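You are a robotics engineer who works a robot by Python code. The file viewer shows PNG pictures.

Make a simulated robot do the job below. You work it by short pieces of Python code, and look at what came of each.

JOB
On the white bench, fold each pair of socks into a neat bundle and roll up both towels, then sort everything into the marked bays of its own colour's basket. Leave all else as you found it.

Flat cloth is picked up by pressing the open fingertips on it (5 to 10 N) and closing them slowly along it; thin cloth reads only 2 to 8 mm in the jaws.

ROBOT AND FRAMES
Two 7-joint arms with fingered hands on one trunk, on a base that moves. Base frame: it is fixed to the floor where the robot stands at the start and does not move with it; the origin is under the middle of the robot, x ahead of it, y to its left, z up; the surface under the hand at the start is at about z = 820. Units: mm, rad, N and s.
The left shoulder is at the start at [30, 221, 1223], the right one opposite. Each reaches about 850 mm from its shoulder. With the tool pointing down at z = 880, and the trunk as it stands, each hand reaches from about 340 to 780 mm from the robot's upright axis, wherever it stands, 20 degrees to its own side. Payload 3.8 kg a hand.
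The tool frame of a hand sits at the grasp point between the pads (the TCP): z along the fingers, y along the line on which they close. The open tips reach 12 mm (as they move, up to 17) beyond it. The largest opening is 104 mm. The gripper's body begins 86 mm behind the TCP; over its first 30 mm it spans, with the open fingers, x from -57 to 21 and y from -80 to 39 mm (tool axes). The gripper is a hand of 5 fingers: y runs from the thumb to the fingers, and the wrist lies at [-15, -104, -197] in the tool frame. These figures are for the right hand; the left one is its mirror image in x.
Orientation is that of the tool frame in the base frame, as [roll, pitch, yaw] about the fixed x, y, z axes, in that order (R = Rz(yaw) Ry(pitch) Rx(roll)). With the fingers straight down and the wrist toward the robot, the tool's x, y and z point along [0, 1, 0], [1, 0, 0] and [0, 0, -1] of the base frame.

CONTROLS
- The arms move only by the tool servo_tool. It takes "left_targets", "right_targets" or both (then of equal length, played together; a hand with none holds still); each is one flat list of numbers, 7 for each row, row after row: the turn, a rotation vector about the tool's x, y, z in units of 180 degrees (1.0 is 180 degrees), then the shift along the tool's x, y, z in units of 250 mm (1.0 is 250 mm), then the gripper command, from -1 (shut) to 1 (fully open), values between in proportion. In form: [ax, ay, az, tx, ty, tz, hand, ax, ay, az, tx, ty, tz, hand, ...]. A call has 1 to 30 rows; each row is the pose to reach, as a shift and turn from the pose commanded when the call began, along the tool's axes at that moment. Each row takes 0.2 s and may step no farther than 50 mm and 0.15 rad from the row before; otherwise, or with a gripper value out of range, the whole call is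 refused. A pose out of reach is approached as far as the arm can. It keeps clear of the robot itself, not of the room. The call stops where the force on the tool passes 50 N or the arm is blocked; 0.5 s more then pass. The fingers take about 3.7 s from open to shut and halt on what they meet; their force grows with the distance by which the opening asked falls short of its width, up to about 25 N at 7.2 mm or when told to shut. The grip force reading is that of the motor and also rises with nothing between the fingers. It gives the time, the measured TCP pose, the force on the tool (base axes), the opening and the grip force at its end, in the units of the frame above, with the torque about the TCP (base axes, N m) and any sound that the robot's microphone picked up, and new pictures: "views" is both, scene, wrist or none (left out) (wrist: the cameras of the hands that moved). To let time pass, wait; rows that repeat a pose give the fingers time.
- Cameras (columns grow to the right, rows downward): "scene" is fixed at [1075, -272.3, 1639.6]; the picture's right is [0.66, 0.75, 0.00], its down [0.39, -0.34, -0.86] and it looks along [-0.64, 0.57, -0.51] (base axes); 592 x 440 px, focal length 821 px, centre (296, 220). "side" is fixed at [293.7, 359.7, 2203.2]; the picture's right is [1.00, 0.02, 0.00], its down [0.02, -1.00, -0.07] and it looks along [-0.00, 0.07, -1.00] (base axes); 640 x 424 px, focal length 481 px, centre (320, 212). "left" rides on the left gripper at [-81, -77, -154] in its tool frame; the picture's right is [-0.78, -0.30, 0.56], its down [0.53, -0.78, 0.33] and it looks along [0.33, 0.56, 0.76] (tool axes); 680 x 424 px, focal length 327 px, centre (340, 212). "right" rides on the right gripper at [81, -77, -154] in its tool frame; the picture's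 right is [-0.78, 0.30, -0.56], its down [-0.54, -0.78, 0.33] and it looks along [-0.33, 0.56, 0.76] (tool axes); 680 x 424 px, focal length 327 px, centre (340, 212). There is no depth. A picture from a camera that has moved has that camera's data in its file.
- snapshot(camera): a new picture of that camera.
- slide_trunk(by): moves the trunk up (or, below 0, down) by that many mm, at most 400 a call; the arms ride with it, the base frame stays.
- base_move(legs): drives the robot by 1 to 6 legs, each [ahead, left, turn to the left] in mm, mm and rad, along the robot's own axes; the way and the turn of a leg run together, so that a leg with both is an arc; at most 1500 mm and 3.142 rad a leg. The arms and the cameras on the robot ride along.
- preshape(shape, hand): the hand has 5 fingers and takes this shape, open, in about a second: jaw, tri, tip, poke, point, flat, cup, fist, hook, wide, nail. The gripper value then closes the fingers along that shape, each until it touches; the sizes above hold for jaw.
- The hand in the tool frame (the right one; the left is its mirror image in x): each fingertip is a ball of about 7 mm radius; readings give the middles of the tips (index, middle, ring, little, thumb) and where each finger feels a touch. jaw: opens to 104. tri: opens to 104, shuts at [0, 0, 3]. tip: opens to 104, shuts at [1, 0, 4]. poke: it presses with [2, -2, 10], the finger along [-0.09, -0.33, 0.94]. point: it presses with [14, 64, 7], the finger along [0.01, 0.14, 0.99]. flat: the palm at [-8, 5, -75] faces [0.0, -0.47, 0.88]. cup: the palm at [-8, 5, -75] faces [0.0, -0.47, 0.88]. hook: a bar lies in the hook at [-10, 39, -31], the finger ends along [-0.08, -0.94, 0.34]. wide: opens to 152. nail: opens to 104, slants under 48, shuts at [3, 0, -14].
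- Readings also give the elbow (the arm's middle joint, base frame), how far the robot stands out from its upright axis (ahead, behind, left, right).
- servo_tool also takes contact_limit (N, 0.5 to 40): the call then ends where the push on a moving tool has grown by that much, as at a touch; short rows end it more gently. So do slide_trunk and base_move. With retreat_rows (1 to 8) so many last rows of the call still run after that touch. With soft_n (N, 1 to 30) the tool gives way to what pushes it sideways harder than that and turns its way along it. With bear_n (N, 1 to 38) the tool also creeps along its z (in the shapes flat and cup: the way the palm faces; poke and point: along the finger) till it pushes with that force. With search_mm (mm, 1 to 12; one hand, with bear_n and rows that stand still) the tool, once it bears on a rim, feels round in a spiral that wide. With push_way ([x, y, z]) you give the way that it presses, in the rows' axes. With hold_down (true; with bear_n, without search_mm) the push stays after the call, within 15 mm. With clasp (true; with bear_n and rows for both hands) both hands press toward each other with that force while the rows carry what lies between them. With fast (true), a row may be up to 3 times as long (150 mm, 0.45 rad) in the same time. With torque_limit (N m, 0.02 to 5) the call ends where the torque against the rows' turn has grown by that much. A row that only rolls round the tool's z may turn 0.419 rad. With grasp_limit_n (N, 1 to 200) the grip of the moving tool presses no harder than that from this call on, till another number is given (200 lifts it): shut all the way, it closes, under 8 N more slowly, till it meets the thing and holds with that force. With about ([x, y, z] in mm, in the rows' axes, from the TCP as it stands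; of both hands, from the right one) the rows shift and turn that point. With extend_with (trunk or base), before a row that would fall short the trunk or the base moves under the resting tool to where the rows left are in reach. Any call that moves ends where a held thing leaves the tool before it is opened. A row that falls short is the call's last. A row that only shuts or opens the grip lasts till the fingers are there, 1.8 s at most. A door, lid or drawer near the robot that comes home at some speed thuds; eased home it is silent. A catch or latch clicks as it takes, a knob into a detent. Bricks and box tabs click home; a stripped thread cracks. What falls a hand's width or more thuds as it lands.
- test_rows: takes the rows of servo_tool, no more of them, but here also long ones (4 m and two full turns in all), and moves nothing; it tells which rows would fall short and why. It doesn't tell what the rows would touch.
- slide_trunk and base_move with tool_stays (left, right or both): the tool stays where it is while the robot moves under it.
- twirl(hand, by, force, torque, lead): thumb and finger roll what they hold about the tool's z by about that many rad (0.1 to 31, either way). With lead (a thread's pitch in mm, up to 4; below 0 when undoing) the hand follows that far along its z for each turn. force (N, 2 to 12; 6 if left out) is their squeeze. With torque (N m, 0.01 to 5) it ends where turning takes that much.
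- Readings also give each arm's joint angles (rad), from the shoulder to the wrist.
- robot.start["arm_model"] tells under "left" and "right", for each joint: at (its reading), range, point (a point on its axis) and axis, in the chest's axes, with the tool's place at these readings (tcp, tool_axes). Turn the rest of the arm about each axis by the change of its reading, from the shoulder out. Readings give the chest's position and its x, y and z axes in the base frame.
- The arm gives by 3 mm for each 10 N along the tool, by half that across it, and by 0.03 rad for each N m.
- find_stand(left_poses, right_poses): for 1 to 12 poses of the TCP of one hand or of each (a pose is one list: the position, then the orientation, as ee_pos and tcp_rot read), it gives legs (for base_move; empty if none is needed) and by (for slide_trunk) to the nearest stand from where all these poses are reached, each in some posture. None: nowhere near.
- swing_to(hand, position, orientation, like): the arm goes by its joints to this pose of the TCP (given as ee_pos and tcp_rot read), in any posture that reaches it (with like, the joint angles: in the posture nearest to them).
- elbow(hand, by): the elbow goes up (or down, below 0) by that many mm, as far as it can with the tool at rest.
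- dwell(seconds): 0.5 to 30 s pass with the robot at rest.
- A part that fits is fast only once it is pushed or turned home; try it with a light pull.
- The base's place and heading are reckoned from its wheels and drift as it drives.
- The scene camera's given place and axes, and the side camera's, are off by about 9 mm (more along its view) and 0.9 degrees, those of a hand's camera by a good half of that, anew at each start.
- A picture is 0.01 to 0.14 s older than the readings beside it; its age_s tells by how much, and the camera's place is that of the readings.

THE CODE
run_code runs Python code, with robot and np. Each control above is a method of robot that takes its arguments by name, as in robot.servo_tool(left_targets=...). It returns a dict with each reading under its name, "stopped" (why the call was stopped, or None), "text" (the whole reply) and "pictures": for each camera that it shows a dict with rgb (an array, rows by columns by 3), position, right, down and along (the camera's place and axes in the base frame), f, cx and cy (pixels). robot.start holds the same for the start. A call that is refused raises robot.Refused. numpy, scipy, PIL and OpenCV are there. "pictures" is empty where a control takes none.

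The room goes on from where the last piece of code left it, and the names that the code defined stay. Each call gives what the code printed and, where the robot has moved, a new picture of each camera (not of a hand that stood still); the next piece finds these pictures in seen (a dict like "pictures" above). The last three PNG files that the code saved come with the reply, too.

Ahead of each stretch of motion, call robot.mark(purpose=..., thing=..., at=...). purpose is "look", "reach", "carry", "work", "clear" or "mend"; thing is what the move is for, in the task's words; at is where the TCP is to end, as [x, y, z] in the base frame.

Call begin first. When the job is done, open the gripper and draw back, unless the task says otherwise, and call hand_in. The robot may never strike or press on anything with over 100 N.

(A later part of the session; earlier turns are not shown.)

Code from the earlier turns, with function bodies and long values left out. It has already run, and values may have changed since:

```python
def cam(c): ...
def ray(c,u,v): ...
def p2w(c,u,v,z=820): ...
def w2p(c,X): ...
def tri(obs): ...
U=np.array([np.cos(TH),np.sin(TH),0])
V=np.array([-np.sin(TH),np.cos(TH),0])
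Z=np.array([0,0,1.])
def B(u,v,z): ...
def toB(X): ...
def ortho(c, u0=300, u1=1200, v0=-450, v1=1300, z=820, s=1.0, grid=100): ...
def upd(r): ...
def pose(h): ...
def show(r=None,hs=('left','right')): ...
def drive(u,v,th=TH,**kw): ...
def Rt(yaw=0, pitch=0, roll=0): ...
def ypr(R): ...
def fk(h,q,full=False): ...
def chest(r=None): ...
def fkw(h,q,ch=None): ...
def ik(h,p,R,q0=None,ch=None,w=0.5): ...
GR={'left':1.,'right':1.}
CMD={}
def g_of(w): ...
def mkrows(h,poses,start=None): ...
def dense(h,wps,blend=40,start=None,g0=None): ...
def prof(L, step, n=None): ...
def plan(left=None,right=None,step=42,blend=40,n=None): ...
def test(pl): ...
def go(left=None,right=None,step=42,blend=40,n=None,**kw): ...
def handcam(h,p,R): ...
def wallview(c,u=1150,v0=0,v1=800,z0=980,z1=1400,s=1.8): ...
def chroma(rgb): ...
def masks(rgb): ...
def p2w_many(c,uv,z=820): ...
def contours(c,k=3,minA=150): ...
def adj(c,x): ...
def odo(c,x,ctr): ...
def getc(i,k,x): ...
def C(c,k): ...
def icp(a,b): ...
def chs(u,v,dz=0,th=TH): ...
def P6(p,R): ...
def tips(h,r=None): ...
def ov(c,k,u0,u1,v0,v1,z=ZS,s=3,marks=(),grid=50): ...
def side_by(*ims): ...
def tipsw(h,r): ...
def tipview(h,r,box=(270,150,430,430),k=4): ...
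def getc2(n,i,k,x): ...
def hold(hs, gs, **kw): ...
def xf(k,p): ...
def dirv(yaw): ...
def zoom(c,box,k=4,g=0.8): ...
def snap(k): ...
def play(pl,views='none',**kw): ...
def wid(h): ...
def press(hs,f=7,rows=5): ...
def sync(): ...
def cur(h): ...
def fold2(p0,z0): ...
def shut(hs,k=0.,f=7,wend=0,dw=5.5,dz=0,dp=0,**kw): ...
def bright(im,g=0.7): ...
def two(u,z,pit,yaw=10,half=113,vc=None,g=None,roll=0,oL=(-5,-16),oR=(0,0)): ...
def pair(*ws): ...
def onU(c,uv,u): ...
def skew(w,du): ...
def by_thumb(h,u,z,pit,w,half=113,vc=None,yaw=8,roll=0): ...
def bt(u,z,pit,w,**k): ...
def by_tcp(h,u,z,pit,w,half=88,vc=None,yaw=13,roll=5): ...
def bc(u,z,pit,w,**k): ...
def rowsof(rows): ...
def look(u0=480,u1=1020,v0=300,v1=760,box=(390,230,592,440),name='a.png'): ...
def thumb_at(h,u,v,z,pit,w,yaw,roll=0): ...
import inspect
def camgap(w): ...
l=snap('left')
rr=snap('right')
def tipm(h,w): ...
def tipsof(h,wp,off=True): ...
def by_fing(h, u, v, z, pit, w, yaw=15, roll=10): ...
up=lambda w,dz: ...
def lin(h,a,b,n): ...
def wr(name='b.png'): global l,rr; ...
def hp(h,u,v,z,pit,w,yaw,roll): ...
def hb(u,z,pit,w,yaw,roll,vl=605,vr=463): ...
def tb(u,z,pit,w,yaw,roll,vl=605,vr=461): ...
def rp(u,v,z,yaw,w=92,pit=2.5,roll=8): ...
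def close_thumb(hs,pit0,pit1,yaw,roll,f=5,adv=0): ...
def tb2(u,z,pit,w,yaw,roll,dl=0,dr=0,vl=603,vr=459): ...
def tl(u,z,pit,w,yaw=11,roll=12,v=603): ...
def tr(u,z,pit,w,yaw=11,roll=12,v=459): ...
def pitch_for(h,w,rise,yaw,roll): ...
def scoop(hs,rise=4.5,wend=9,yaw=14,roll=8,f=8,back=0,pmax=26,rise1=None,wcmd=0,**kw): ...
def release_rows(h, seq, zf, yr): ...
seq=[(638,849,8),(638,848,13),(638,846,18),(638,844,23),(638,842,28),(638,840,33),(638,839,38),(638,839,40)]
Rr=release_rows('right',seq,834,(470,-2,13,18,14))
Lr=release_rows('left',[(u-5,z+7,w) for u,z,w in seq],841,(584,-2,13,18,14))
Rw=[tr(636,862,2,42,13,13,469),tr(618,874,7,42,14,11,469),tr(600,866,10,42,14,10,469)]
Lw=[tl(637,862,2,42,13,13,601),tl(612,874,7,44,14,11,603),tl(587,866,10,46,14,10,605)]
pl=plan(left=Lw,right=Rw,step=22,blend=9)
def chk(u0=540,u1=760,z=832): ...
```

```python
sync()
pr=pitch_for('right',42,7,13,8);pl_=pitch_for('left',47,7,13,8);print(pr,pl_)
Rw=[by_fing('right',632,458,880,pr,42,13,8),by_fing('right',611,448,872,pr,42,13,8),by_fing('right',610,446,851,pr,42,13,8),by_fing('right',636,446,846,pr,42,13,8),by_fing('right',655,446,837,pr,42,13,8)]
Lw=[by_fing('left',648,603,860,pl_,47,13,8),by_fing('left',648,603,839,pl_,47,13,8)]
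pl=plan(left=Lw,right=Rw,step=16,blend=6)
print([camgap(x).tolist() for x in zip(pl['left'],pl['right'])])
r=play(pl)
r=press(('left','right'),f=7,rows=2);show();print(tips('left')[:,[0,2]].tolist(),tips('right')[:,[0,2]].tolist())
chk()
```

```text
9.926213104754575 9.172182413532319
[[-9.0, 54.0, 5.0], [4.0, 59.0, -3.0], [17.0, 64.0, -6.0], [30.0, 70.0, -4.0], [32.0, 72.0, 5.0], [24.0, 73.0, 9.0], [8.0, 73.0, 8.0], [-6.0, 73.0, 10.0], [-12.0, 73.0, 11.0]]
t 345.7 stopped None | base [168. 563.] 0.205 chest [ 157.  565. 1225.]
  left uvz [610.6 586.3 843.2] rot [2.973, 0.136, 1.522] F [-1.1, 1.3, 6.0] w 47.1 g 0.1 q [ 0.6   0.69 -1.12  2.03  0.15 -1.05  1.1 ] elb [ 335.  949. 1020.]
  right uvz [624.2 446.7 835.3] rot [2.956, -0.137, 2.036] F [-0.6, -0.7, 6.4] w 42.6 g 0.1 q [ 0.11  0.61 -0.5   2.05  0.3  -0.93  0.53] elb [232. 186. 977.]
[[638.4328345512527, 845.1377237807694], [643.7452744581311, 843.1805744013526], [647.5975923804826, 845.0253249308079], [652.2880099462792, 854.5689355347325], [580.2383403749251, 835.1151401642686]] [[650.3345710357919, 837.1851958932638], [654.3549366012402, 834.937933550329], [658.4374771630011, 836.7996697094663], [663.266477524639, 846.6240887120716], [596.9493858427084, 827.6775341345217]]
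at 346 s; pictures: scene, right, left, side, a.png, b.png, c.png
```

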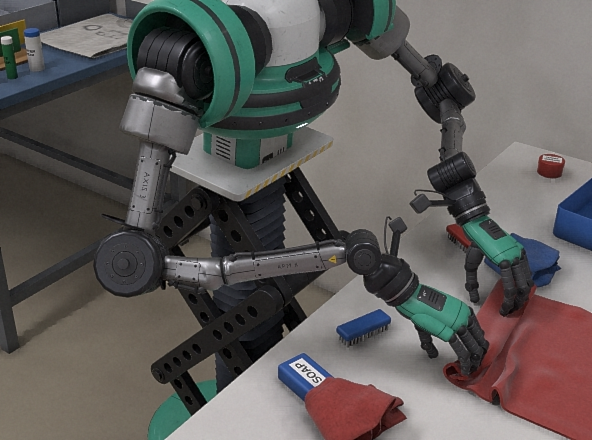

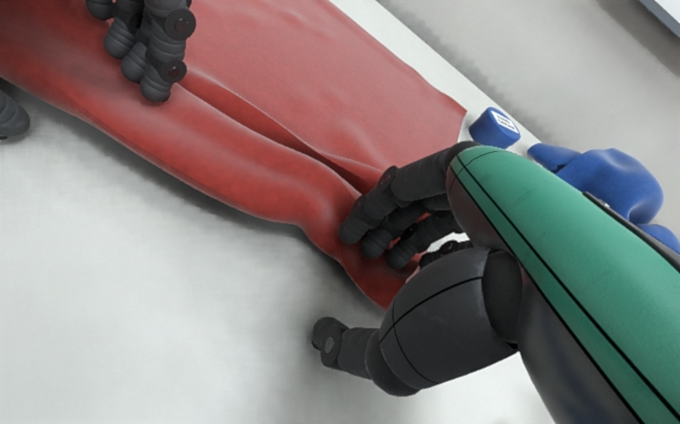

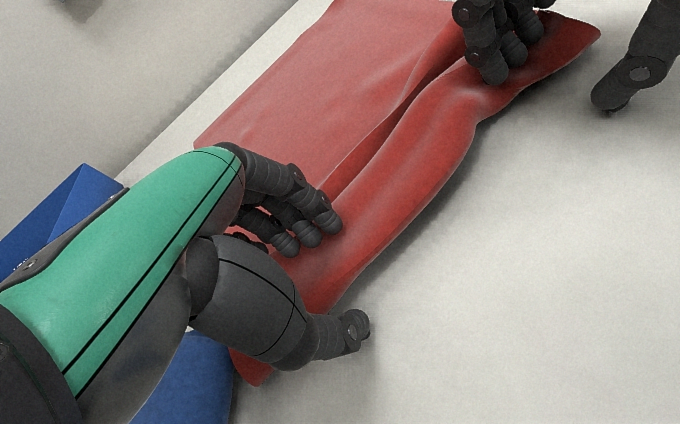

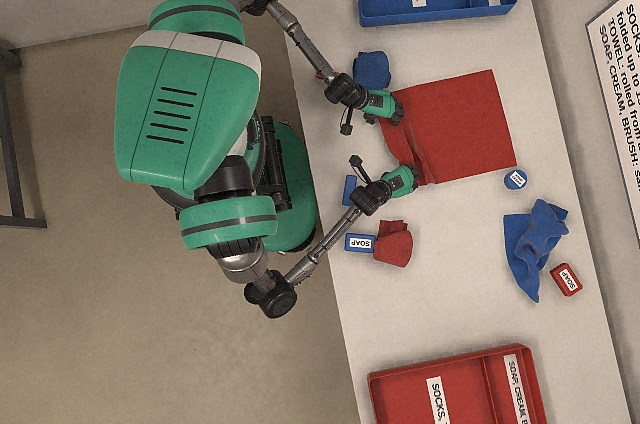

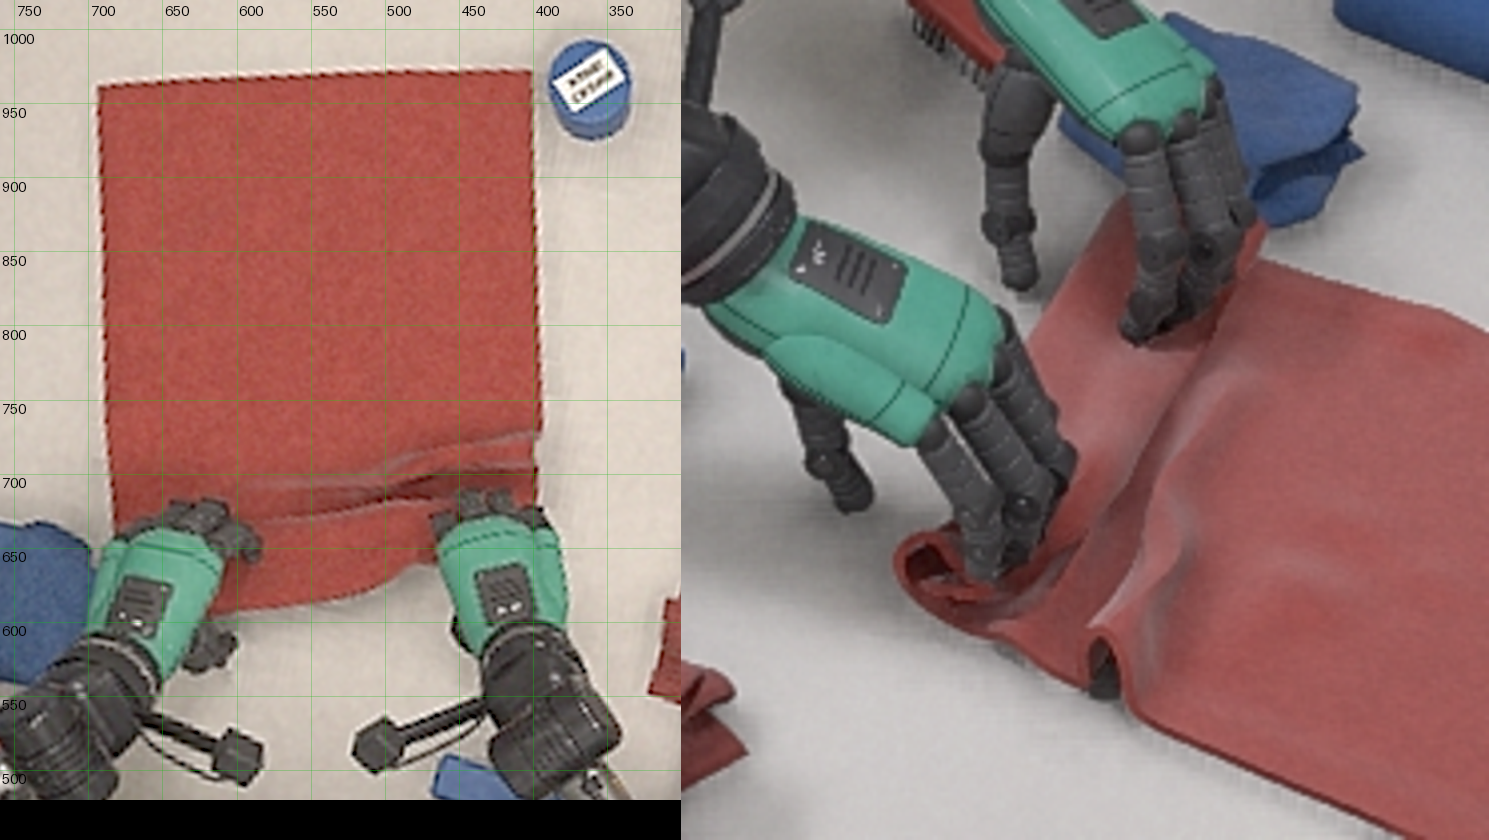

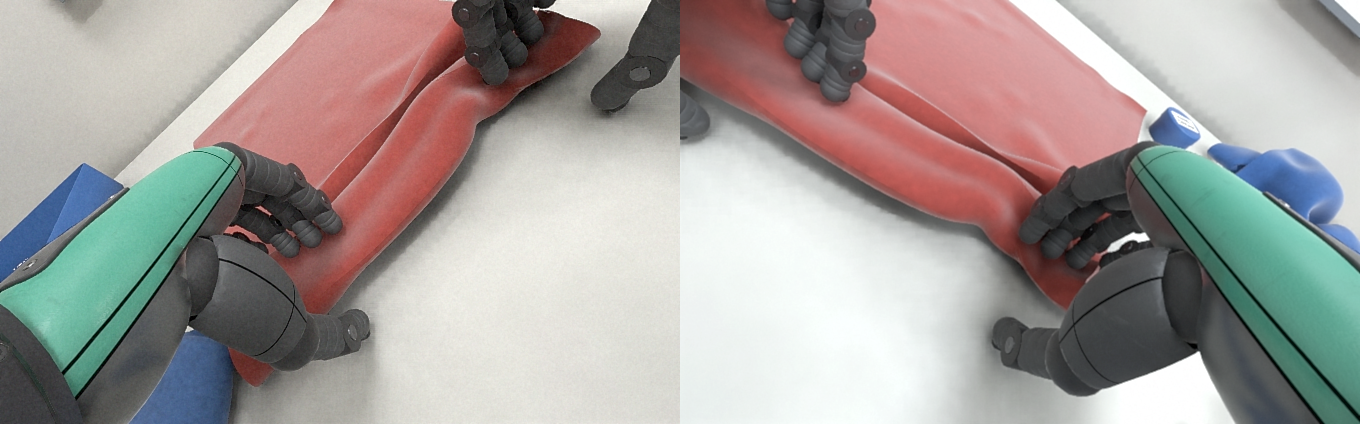

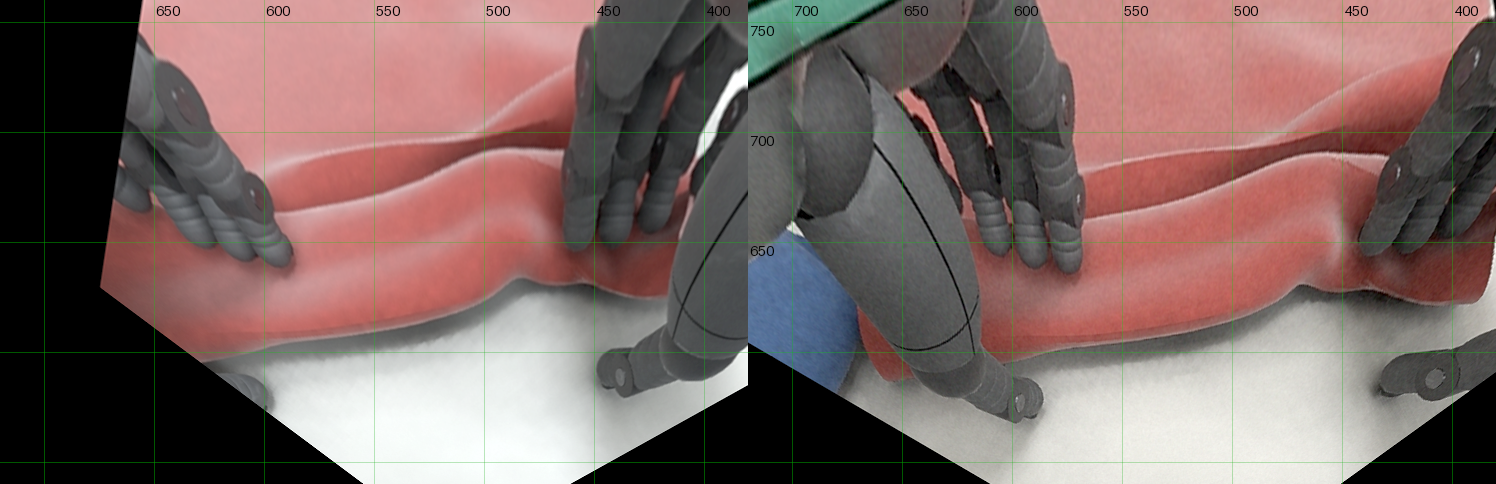

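```python
robot.mark(purpose='work',thing='red towel: pull the wrinkle out',at=[float(x) for x in B(585,447,835)])
p,R=pose('right');g=GR['right']
r=go(right=[(p-U*40,R,g)],step=14,bear_n=4)
CMD.pop('right',None);p,_=pose('right')
r=go(right=[(p+Z*14+U*3,R,g),(p+Z*15+U*17+V*4,R,g),(p+U*19+V*5,R,g)],step=14,blend=5)
r=press(('right',),f=7,rows=2);show();print(tips('right')[:,[0,2]].tolist())
chk()
```

```text
t 349.5 stopped None | base [168. 563.] 0.205 chest [ 157.  564. 1225.]
  left uvz [610.7 586.2 843.1] rot [2.971, 0.136, 1.521] F [0.0, 0.3, 6.2] w 47.1 g 0.1 q [ 0.6   0.69 -1.12  2.03  0.15 -1.05  1.1 ] elb [ 335.  949. 1020.]
  right uvz [603.8 452.  835.3] rot [2.955, -0.132, 2.037] F [-1.1, -0.9, 7.6] w 42.8 g 0.1 q [ 0.05  0.62 -0.49  2.11  0.25 -0.94  0.56] elb [216. 185. 976.]
[[629.9697443373301, 836.9105428684431], [634.110170536518, 834.8048188879038], [638.4729333860103, 836.455439883549], [642.8236550321539, 846.877618174794], [576.2115944540875, 826.6444861821315]]
at 350 s; pictures: scene, right, side, a.png, b.png, c.png
```

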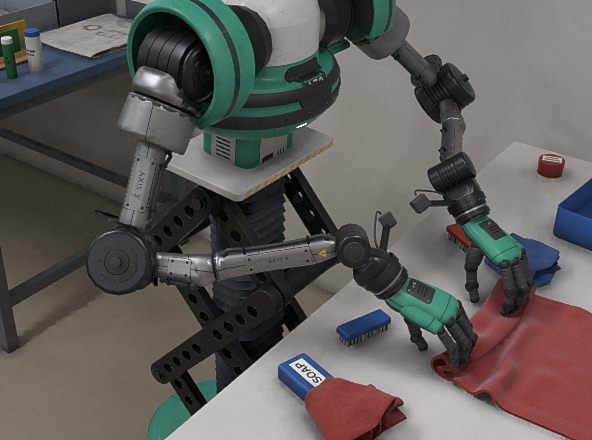

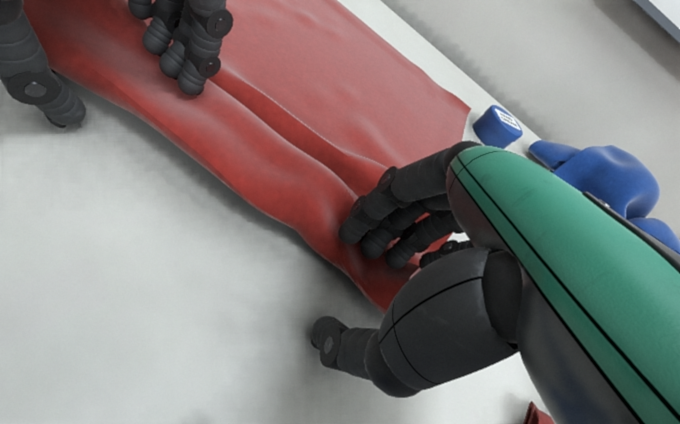

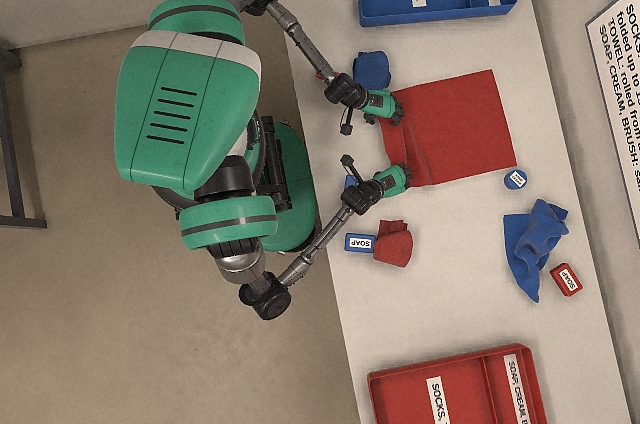

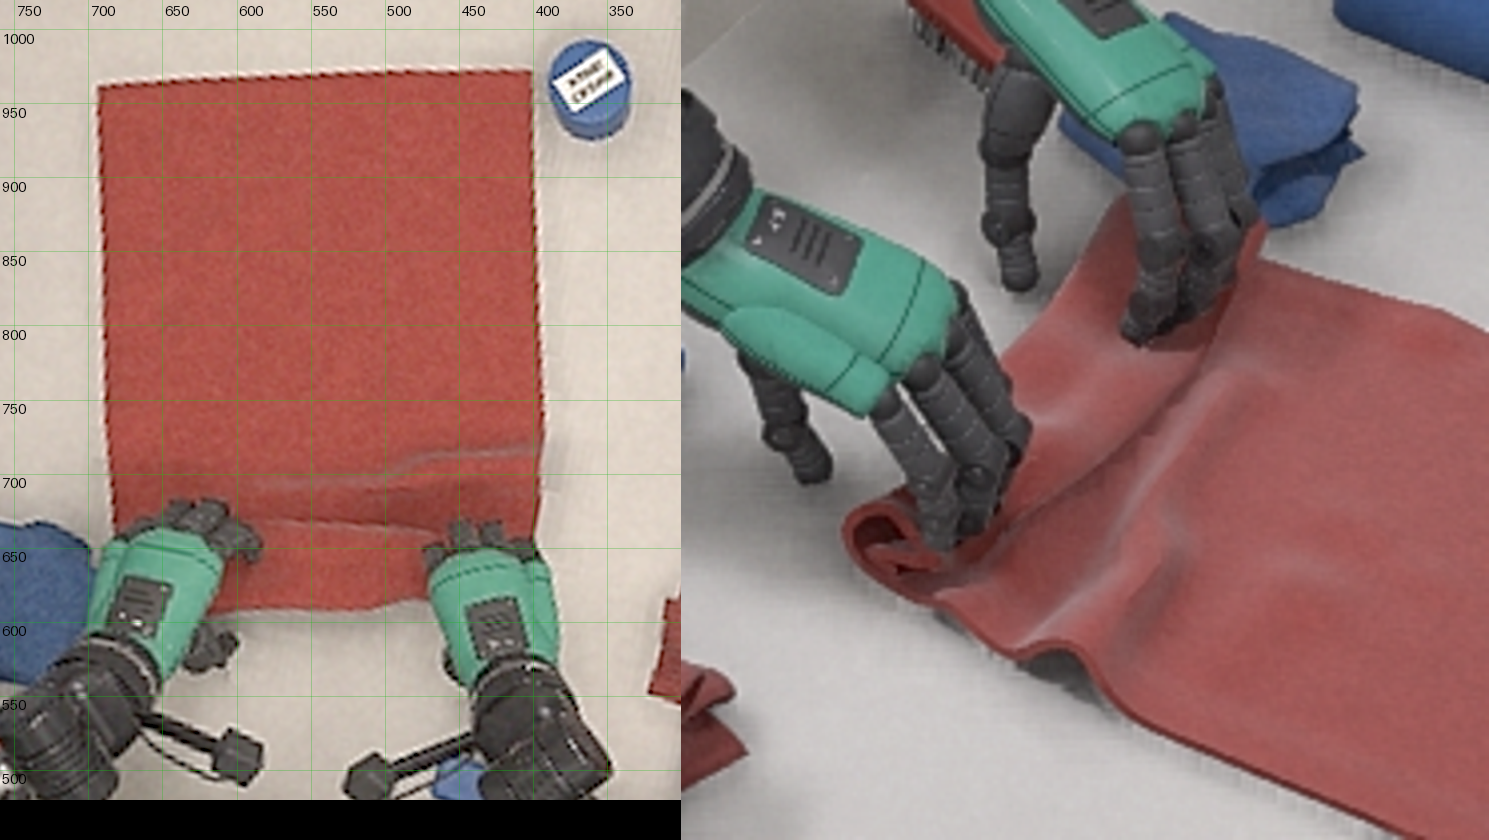

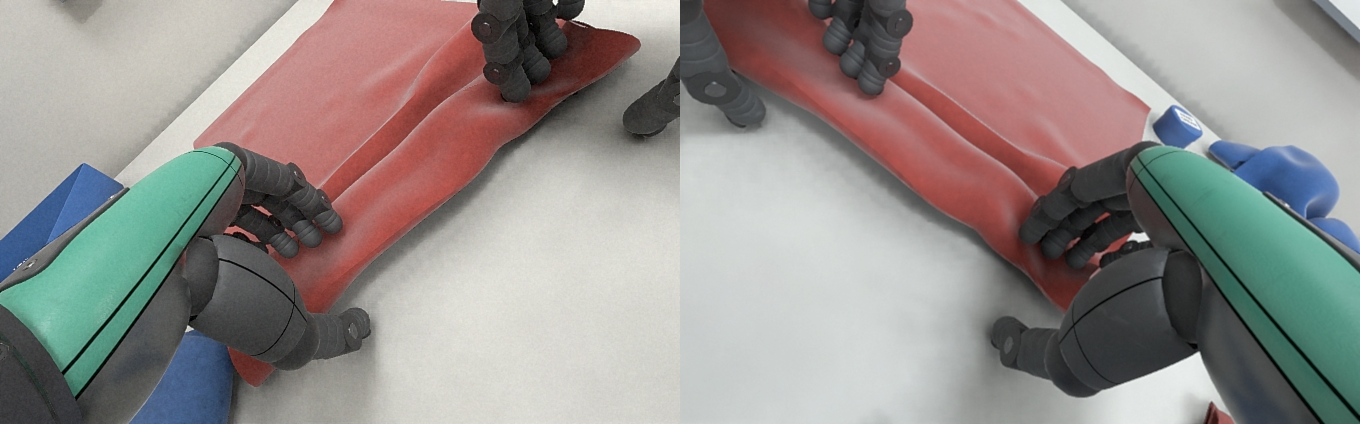

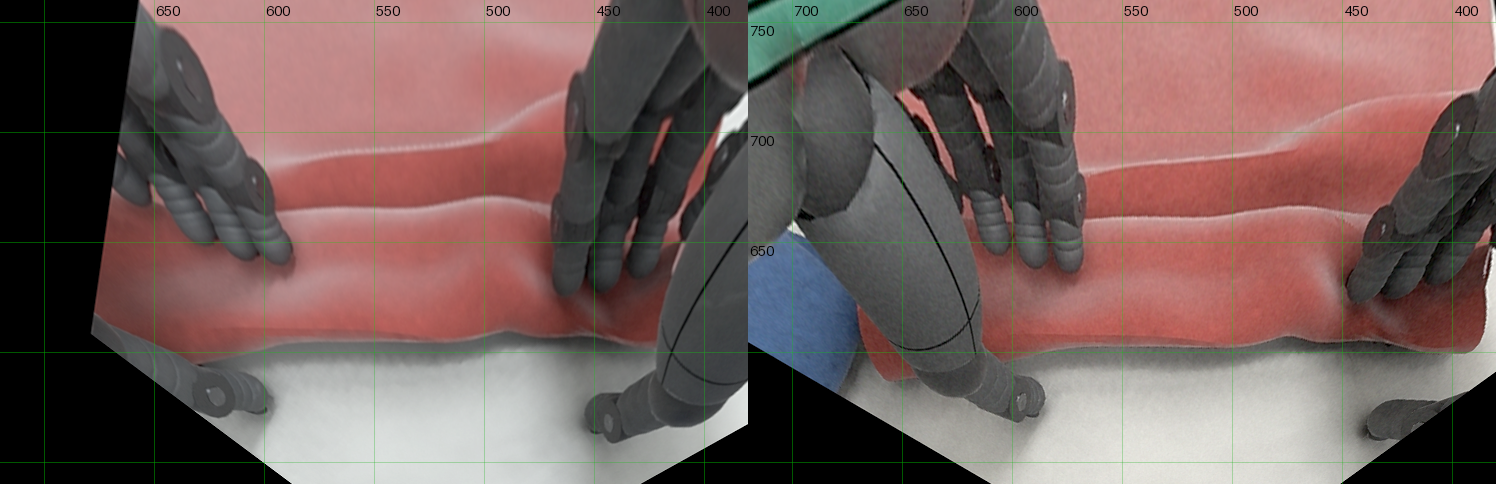

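```python
robot.mark(purpose='work',thing='red towel: roll on',at=[float(x) for x in B(620,452,835)])
r=scoop(('left','right'),rise=7.5,rise1=10,wend=13,yaw=13,roll=9,f=8,back=2,pmax=28);show();print(tips('left')[:,[0,2]].tolist(),tips('right')[:,[0,2]].tolist())
look();wr()
```

```text
t 352.7 stopped None | base [168. 563.] 0.205 chest [ 157.  564. 1225.]
  left uvz [625.8 585.3 841.6] rot [2.672, 0.137, 1.487] F [0.1, -0.7, 9.1] w 9.4 g 25.3 q [ 0.42  0.7  -1.09  2.01 -0.34 -0.82  1.31] elb [ 297.  952. 1002.]
  right uvz [617.5 452.9 834.8] rot [2.672, -0.139, 2.079] F [0.2, 0.6, 8.9] w 5.5 g 25.2 q [-0.13  0.56 -0.42  2.07  0.03 -0.55  0.58] elb [173. 197. 969.]
[[638.4612193177746, 844.5152483208873], [641.3613822258335, 841.4421102849424], [641.5244680714587, 842.0367638892916], [640.9352161397182, 850.3861809032074], [621.6885594883922, 840.9157755469819]] [[619.6419584537947, 836.4047391174361], [632.5084462021083, 835.5012472172886], [635.9170194199063, 835.9615678598851], [632.3998718737571, 842.9164089778142], [618.588051618896, 836.468864848368]]
at 353 s; pictures: scene, right, left, side, a.png, b.png
```

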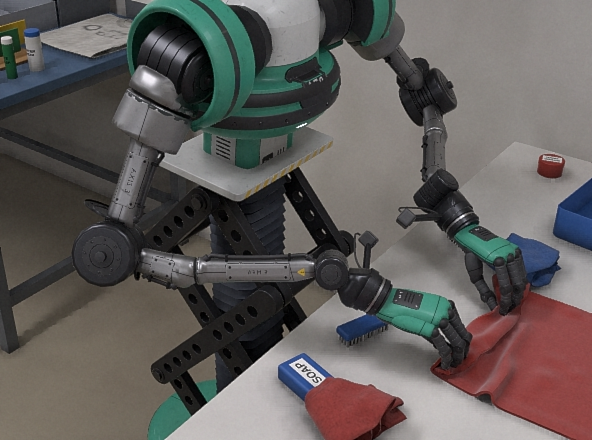

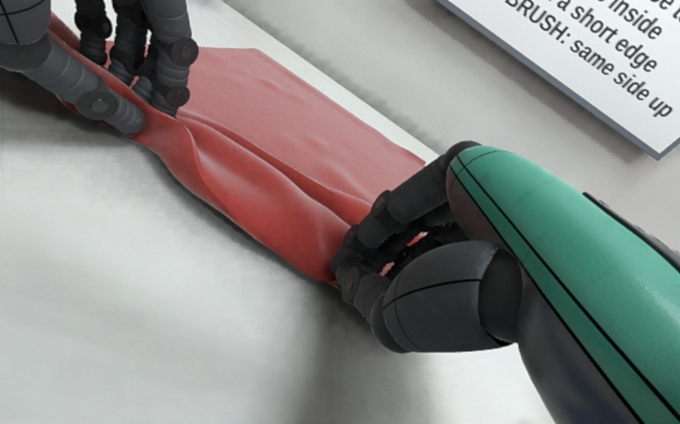

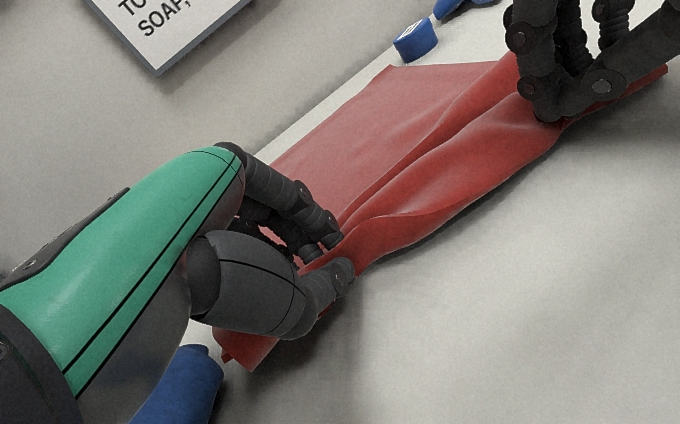

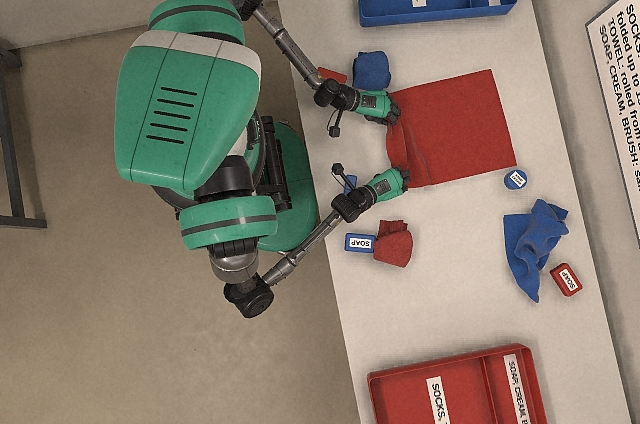

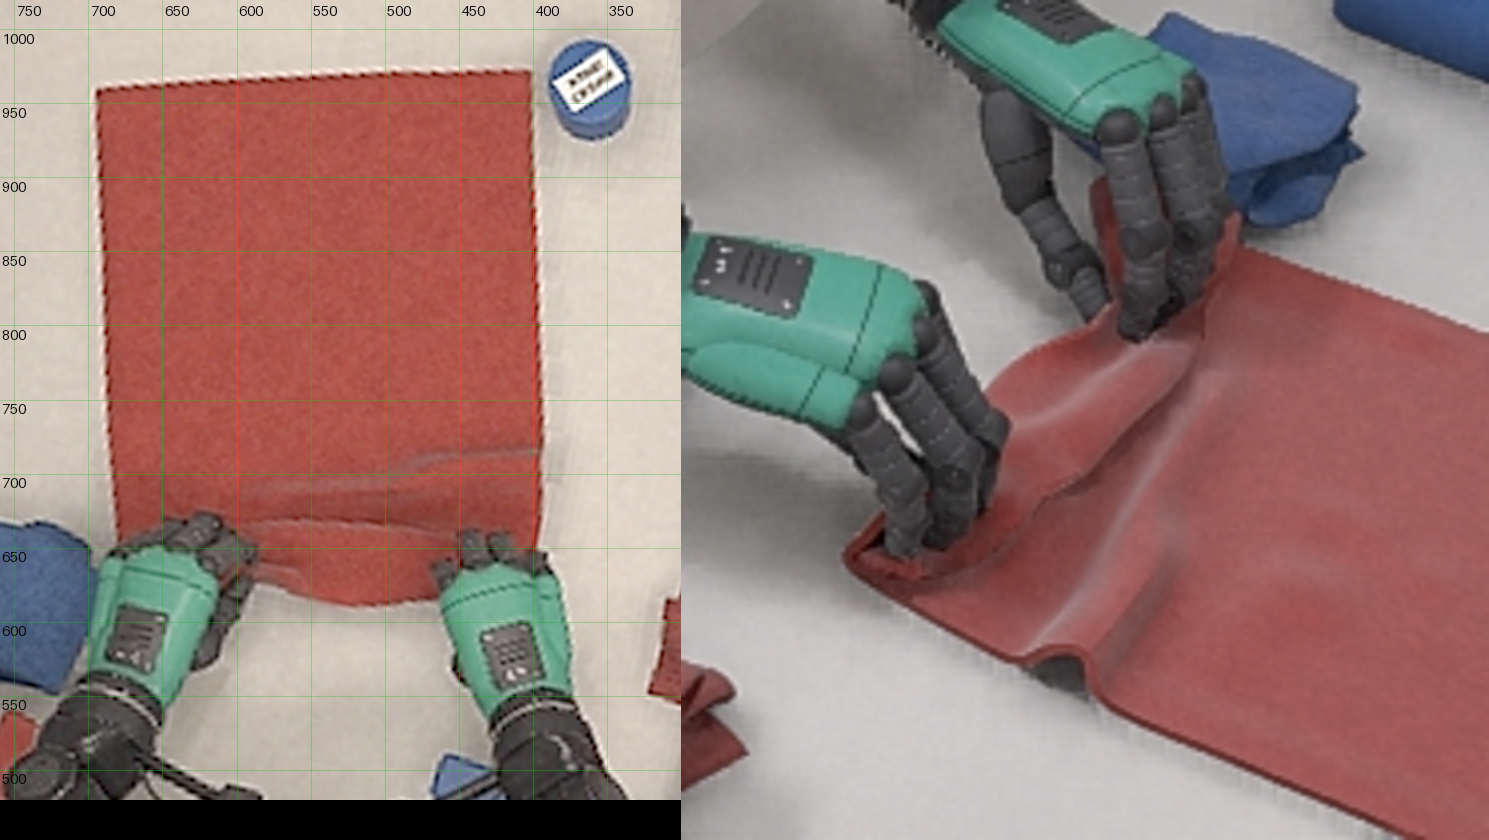

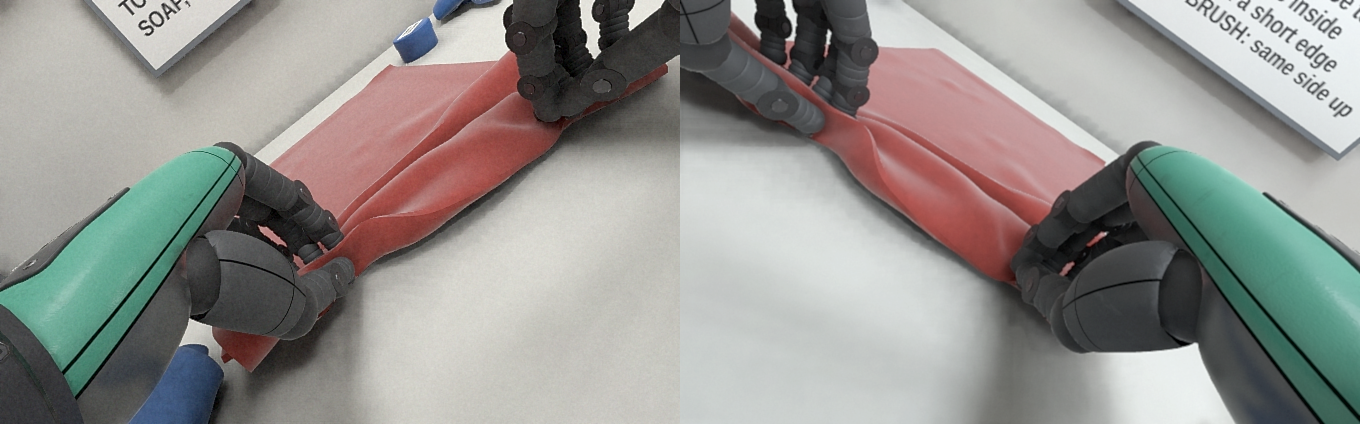

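```python
sync()
Lw=[(B(612,585,850),Rt(-13,24,-9),-1),(B(596,585,860),Rt(-13,18,-10),-1)]
Rw=[(B(604,453,843),Rt(13,24,9),-1),(B(586,454,852),Rt(13,18,10),-1)]
r=go(left=Lw,right=Rw,step=16,blend=8);show()
look();wr()
```

```text
t 354.9 stopped None | base [168. 563.] 0.205 chest [ 158.  564. 1225.]
  left uvz [597.2 585.9 854.4] rot [2.83, 0.168, 1.501] F [0.2, -0.1, -0.1] w 5.1 g 25.0 q [ 0.47  0.74 -1.09  2.13 -0.07 -0.96  1.2 ] elb [ 305.  962. 1014.]
  right uvz [585.4 453.2 846.5] rot [2.837, -0.172, 2.059] F [0.2, 0.2, -0.5] w 5.3 g 25.0 q [-0.12  0.65 -0.42  2.2   0.18 -0.78  0.59] elb [178. 177. 981.]
at 355 s; pictures: scene, right, left, side, a.png, b.png
```

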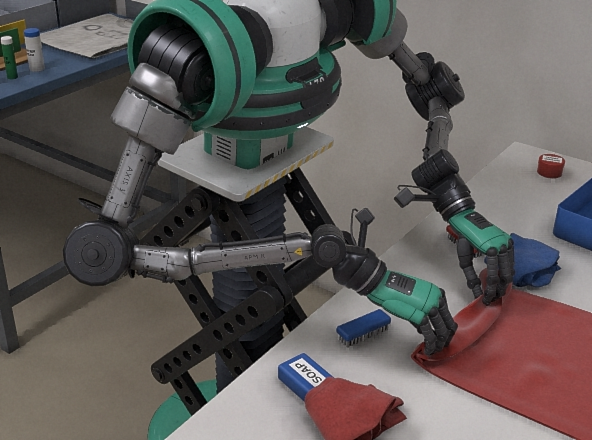

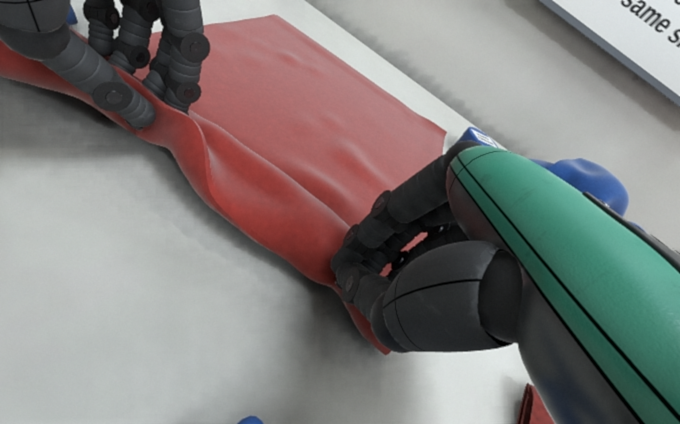

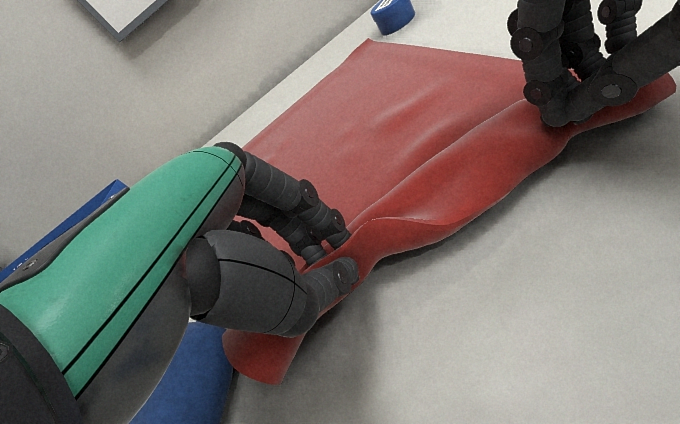

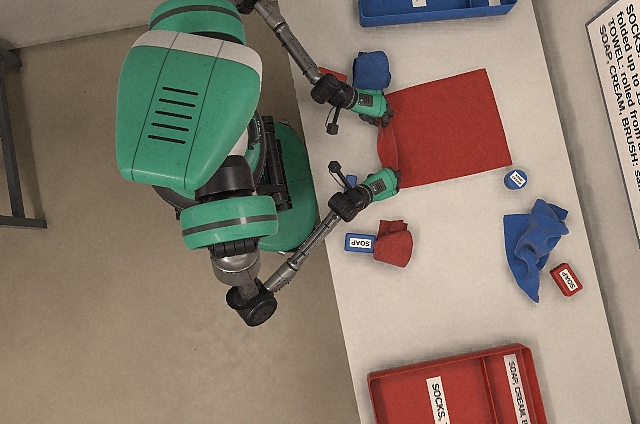

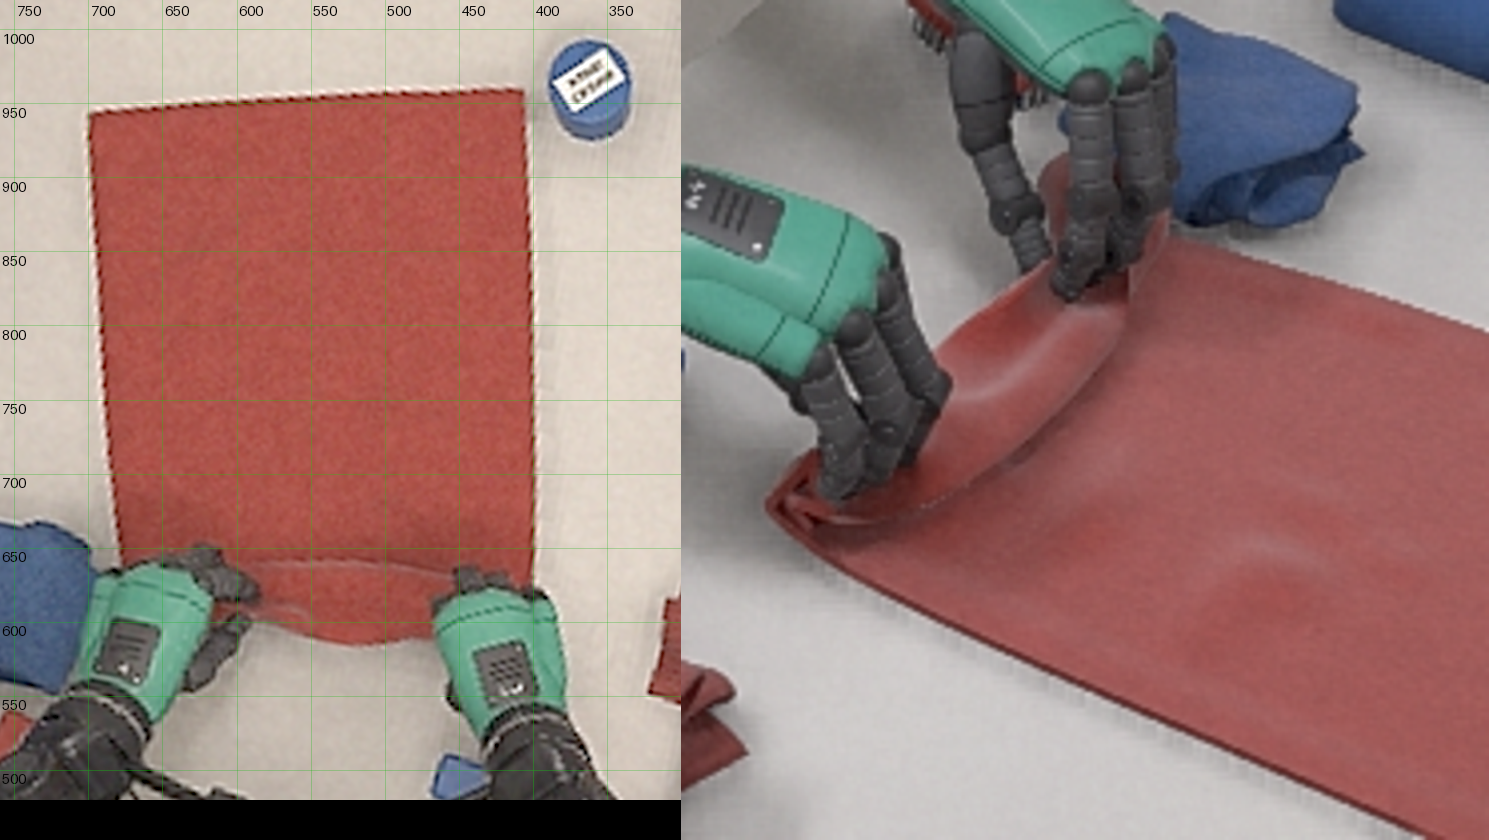

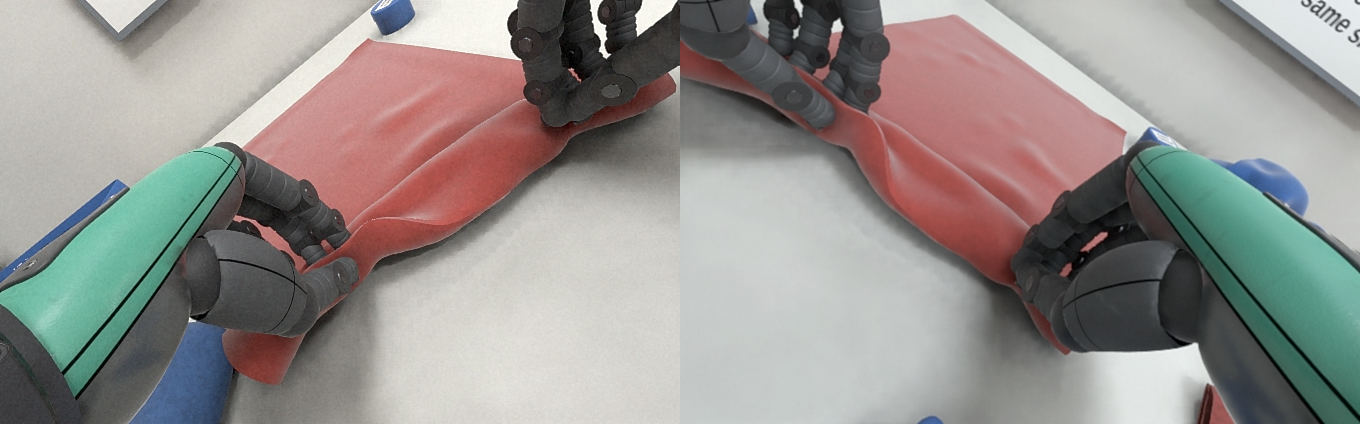

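```python
def hl(u,z,pit,yaw,roll,v=586,w=0): return (B(u,v,z),Rt(-yaw,pit,-roll),g_of(w))
def hr(u,z,pit,yaw,roll,v=454,w=0): return (B(u,v,z),Rt(yaw,pit,roll),g_of(w))
Lw=[hl(606,876,3,11,11),hl(630,885,-14,6,13),hl(656,876,-28,1,15),hl(675,859,-35,-2,15)]
Rw=[hr(602,873,3,11,11,455),hr(633,883,-14,6,13,456),hr(667,872,-28,1,15,456),hr(688,852,-35,-2,15,456)]
pl=plan(left=Lw,right=Rw,step=34,blend=14)
print([camgap(x)[1] for x in zip(pl['left'],pl['right'])])
robot.mark(purpose='work',thing='red towel: roll on',at=[float(x) for x in Rw[-1][0]])
r=play(pl);show();print(tips('left')[:,[0,2]].tolist(),tips('right')[:,[0,2]].tolist())
look();wr()
```

```text
[np.float64(81.0), np.float64(73.0), np.float64(66.0), np.float64(60.0), np.float64(54.0), np.float64(50.0), np.float64(49.0), np.float64(50.0), np.float64(52.0), np.float64(54.0), np.float64(56.0)]
t 357.9 stopped None | base [168. 563.] 0.205 chest [ 159.  564. 1225.]
  left uvz [674.4 585.9 859.2] rot [-2.508, 0.216, 1.969] F [0.2, -0.3, 0.3] w 4.6 g 24.8 q [ 0.94  0.3  -0.91  1.28  0.94 -1.52  0.9 ] elb [ 430.  848. 1052.]
  right uvz [688.2 455.8 851.1] rot [-2.511, -0.212, 1.597] F [0.1, 1.4, 0.4] w 5.5 g 24.7 q [ 0.77  0.25 -0.5   1.25  0.68 -1.66  0.59] elb [ 400.  284. 1019.]
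[[683.1917187267438, 848.7970751114937], [677.0447632583548, 850.1426632973845], [670.1972974986784, 853.1583241549127], [677.7615300956356, 856.6577788201455], [670.554172925305, 861.8598666574878]] [[693.8402345990978, 844.4623112826825], [694.5101162044017, 838.6222500260751], [689.0664242596114, 844.595096794935], [693.2815809006706, 847.7349583140764], [689.6909072178383, 850.9033671715977]]
at 358 s; pictures: scene, right, left, side, a.png, b.png
```

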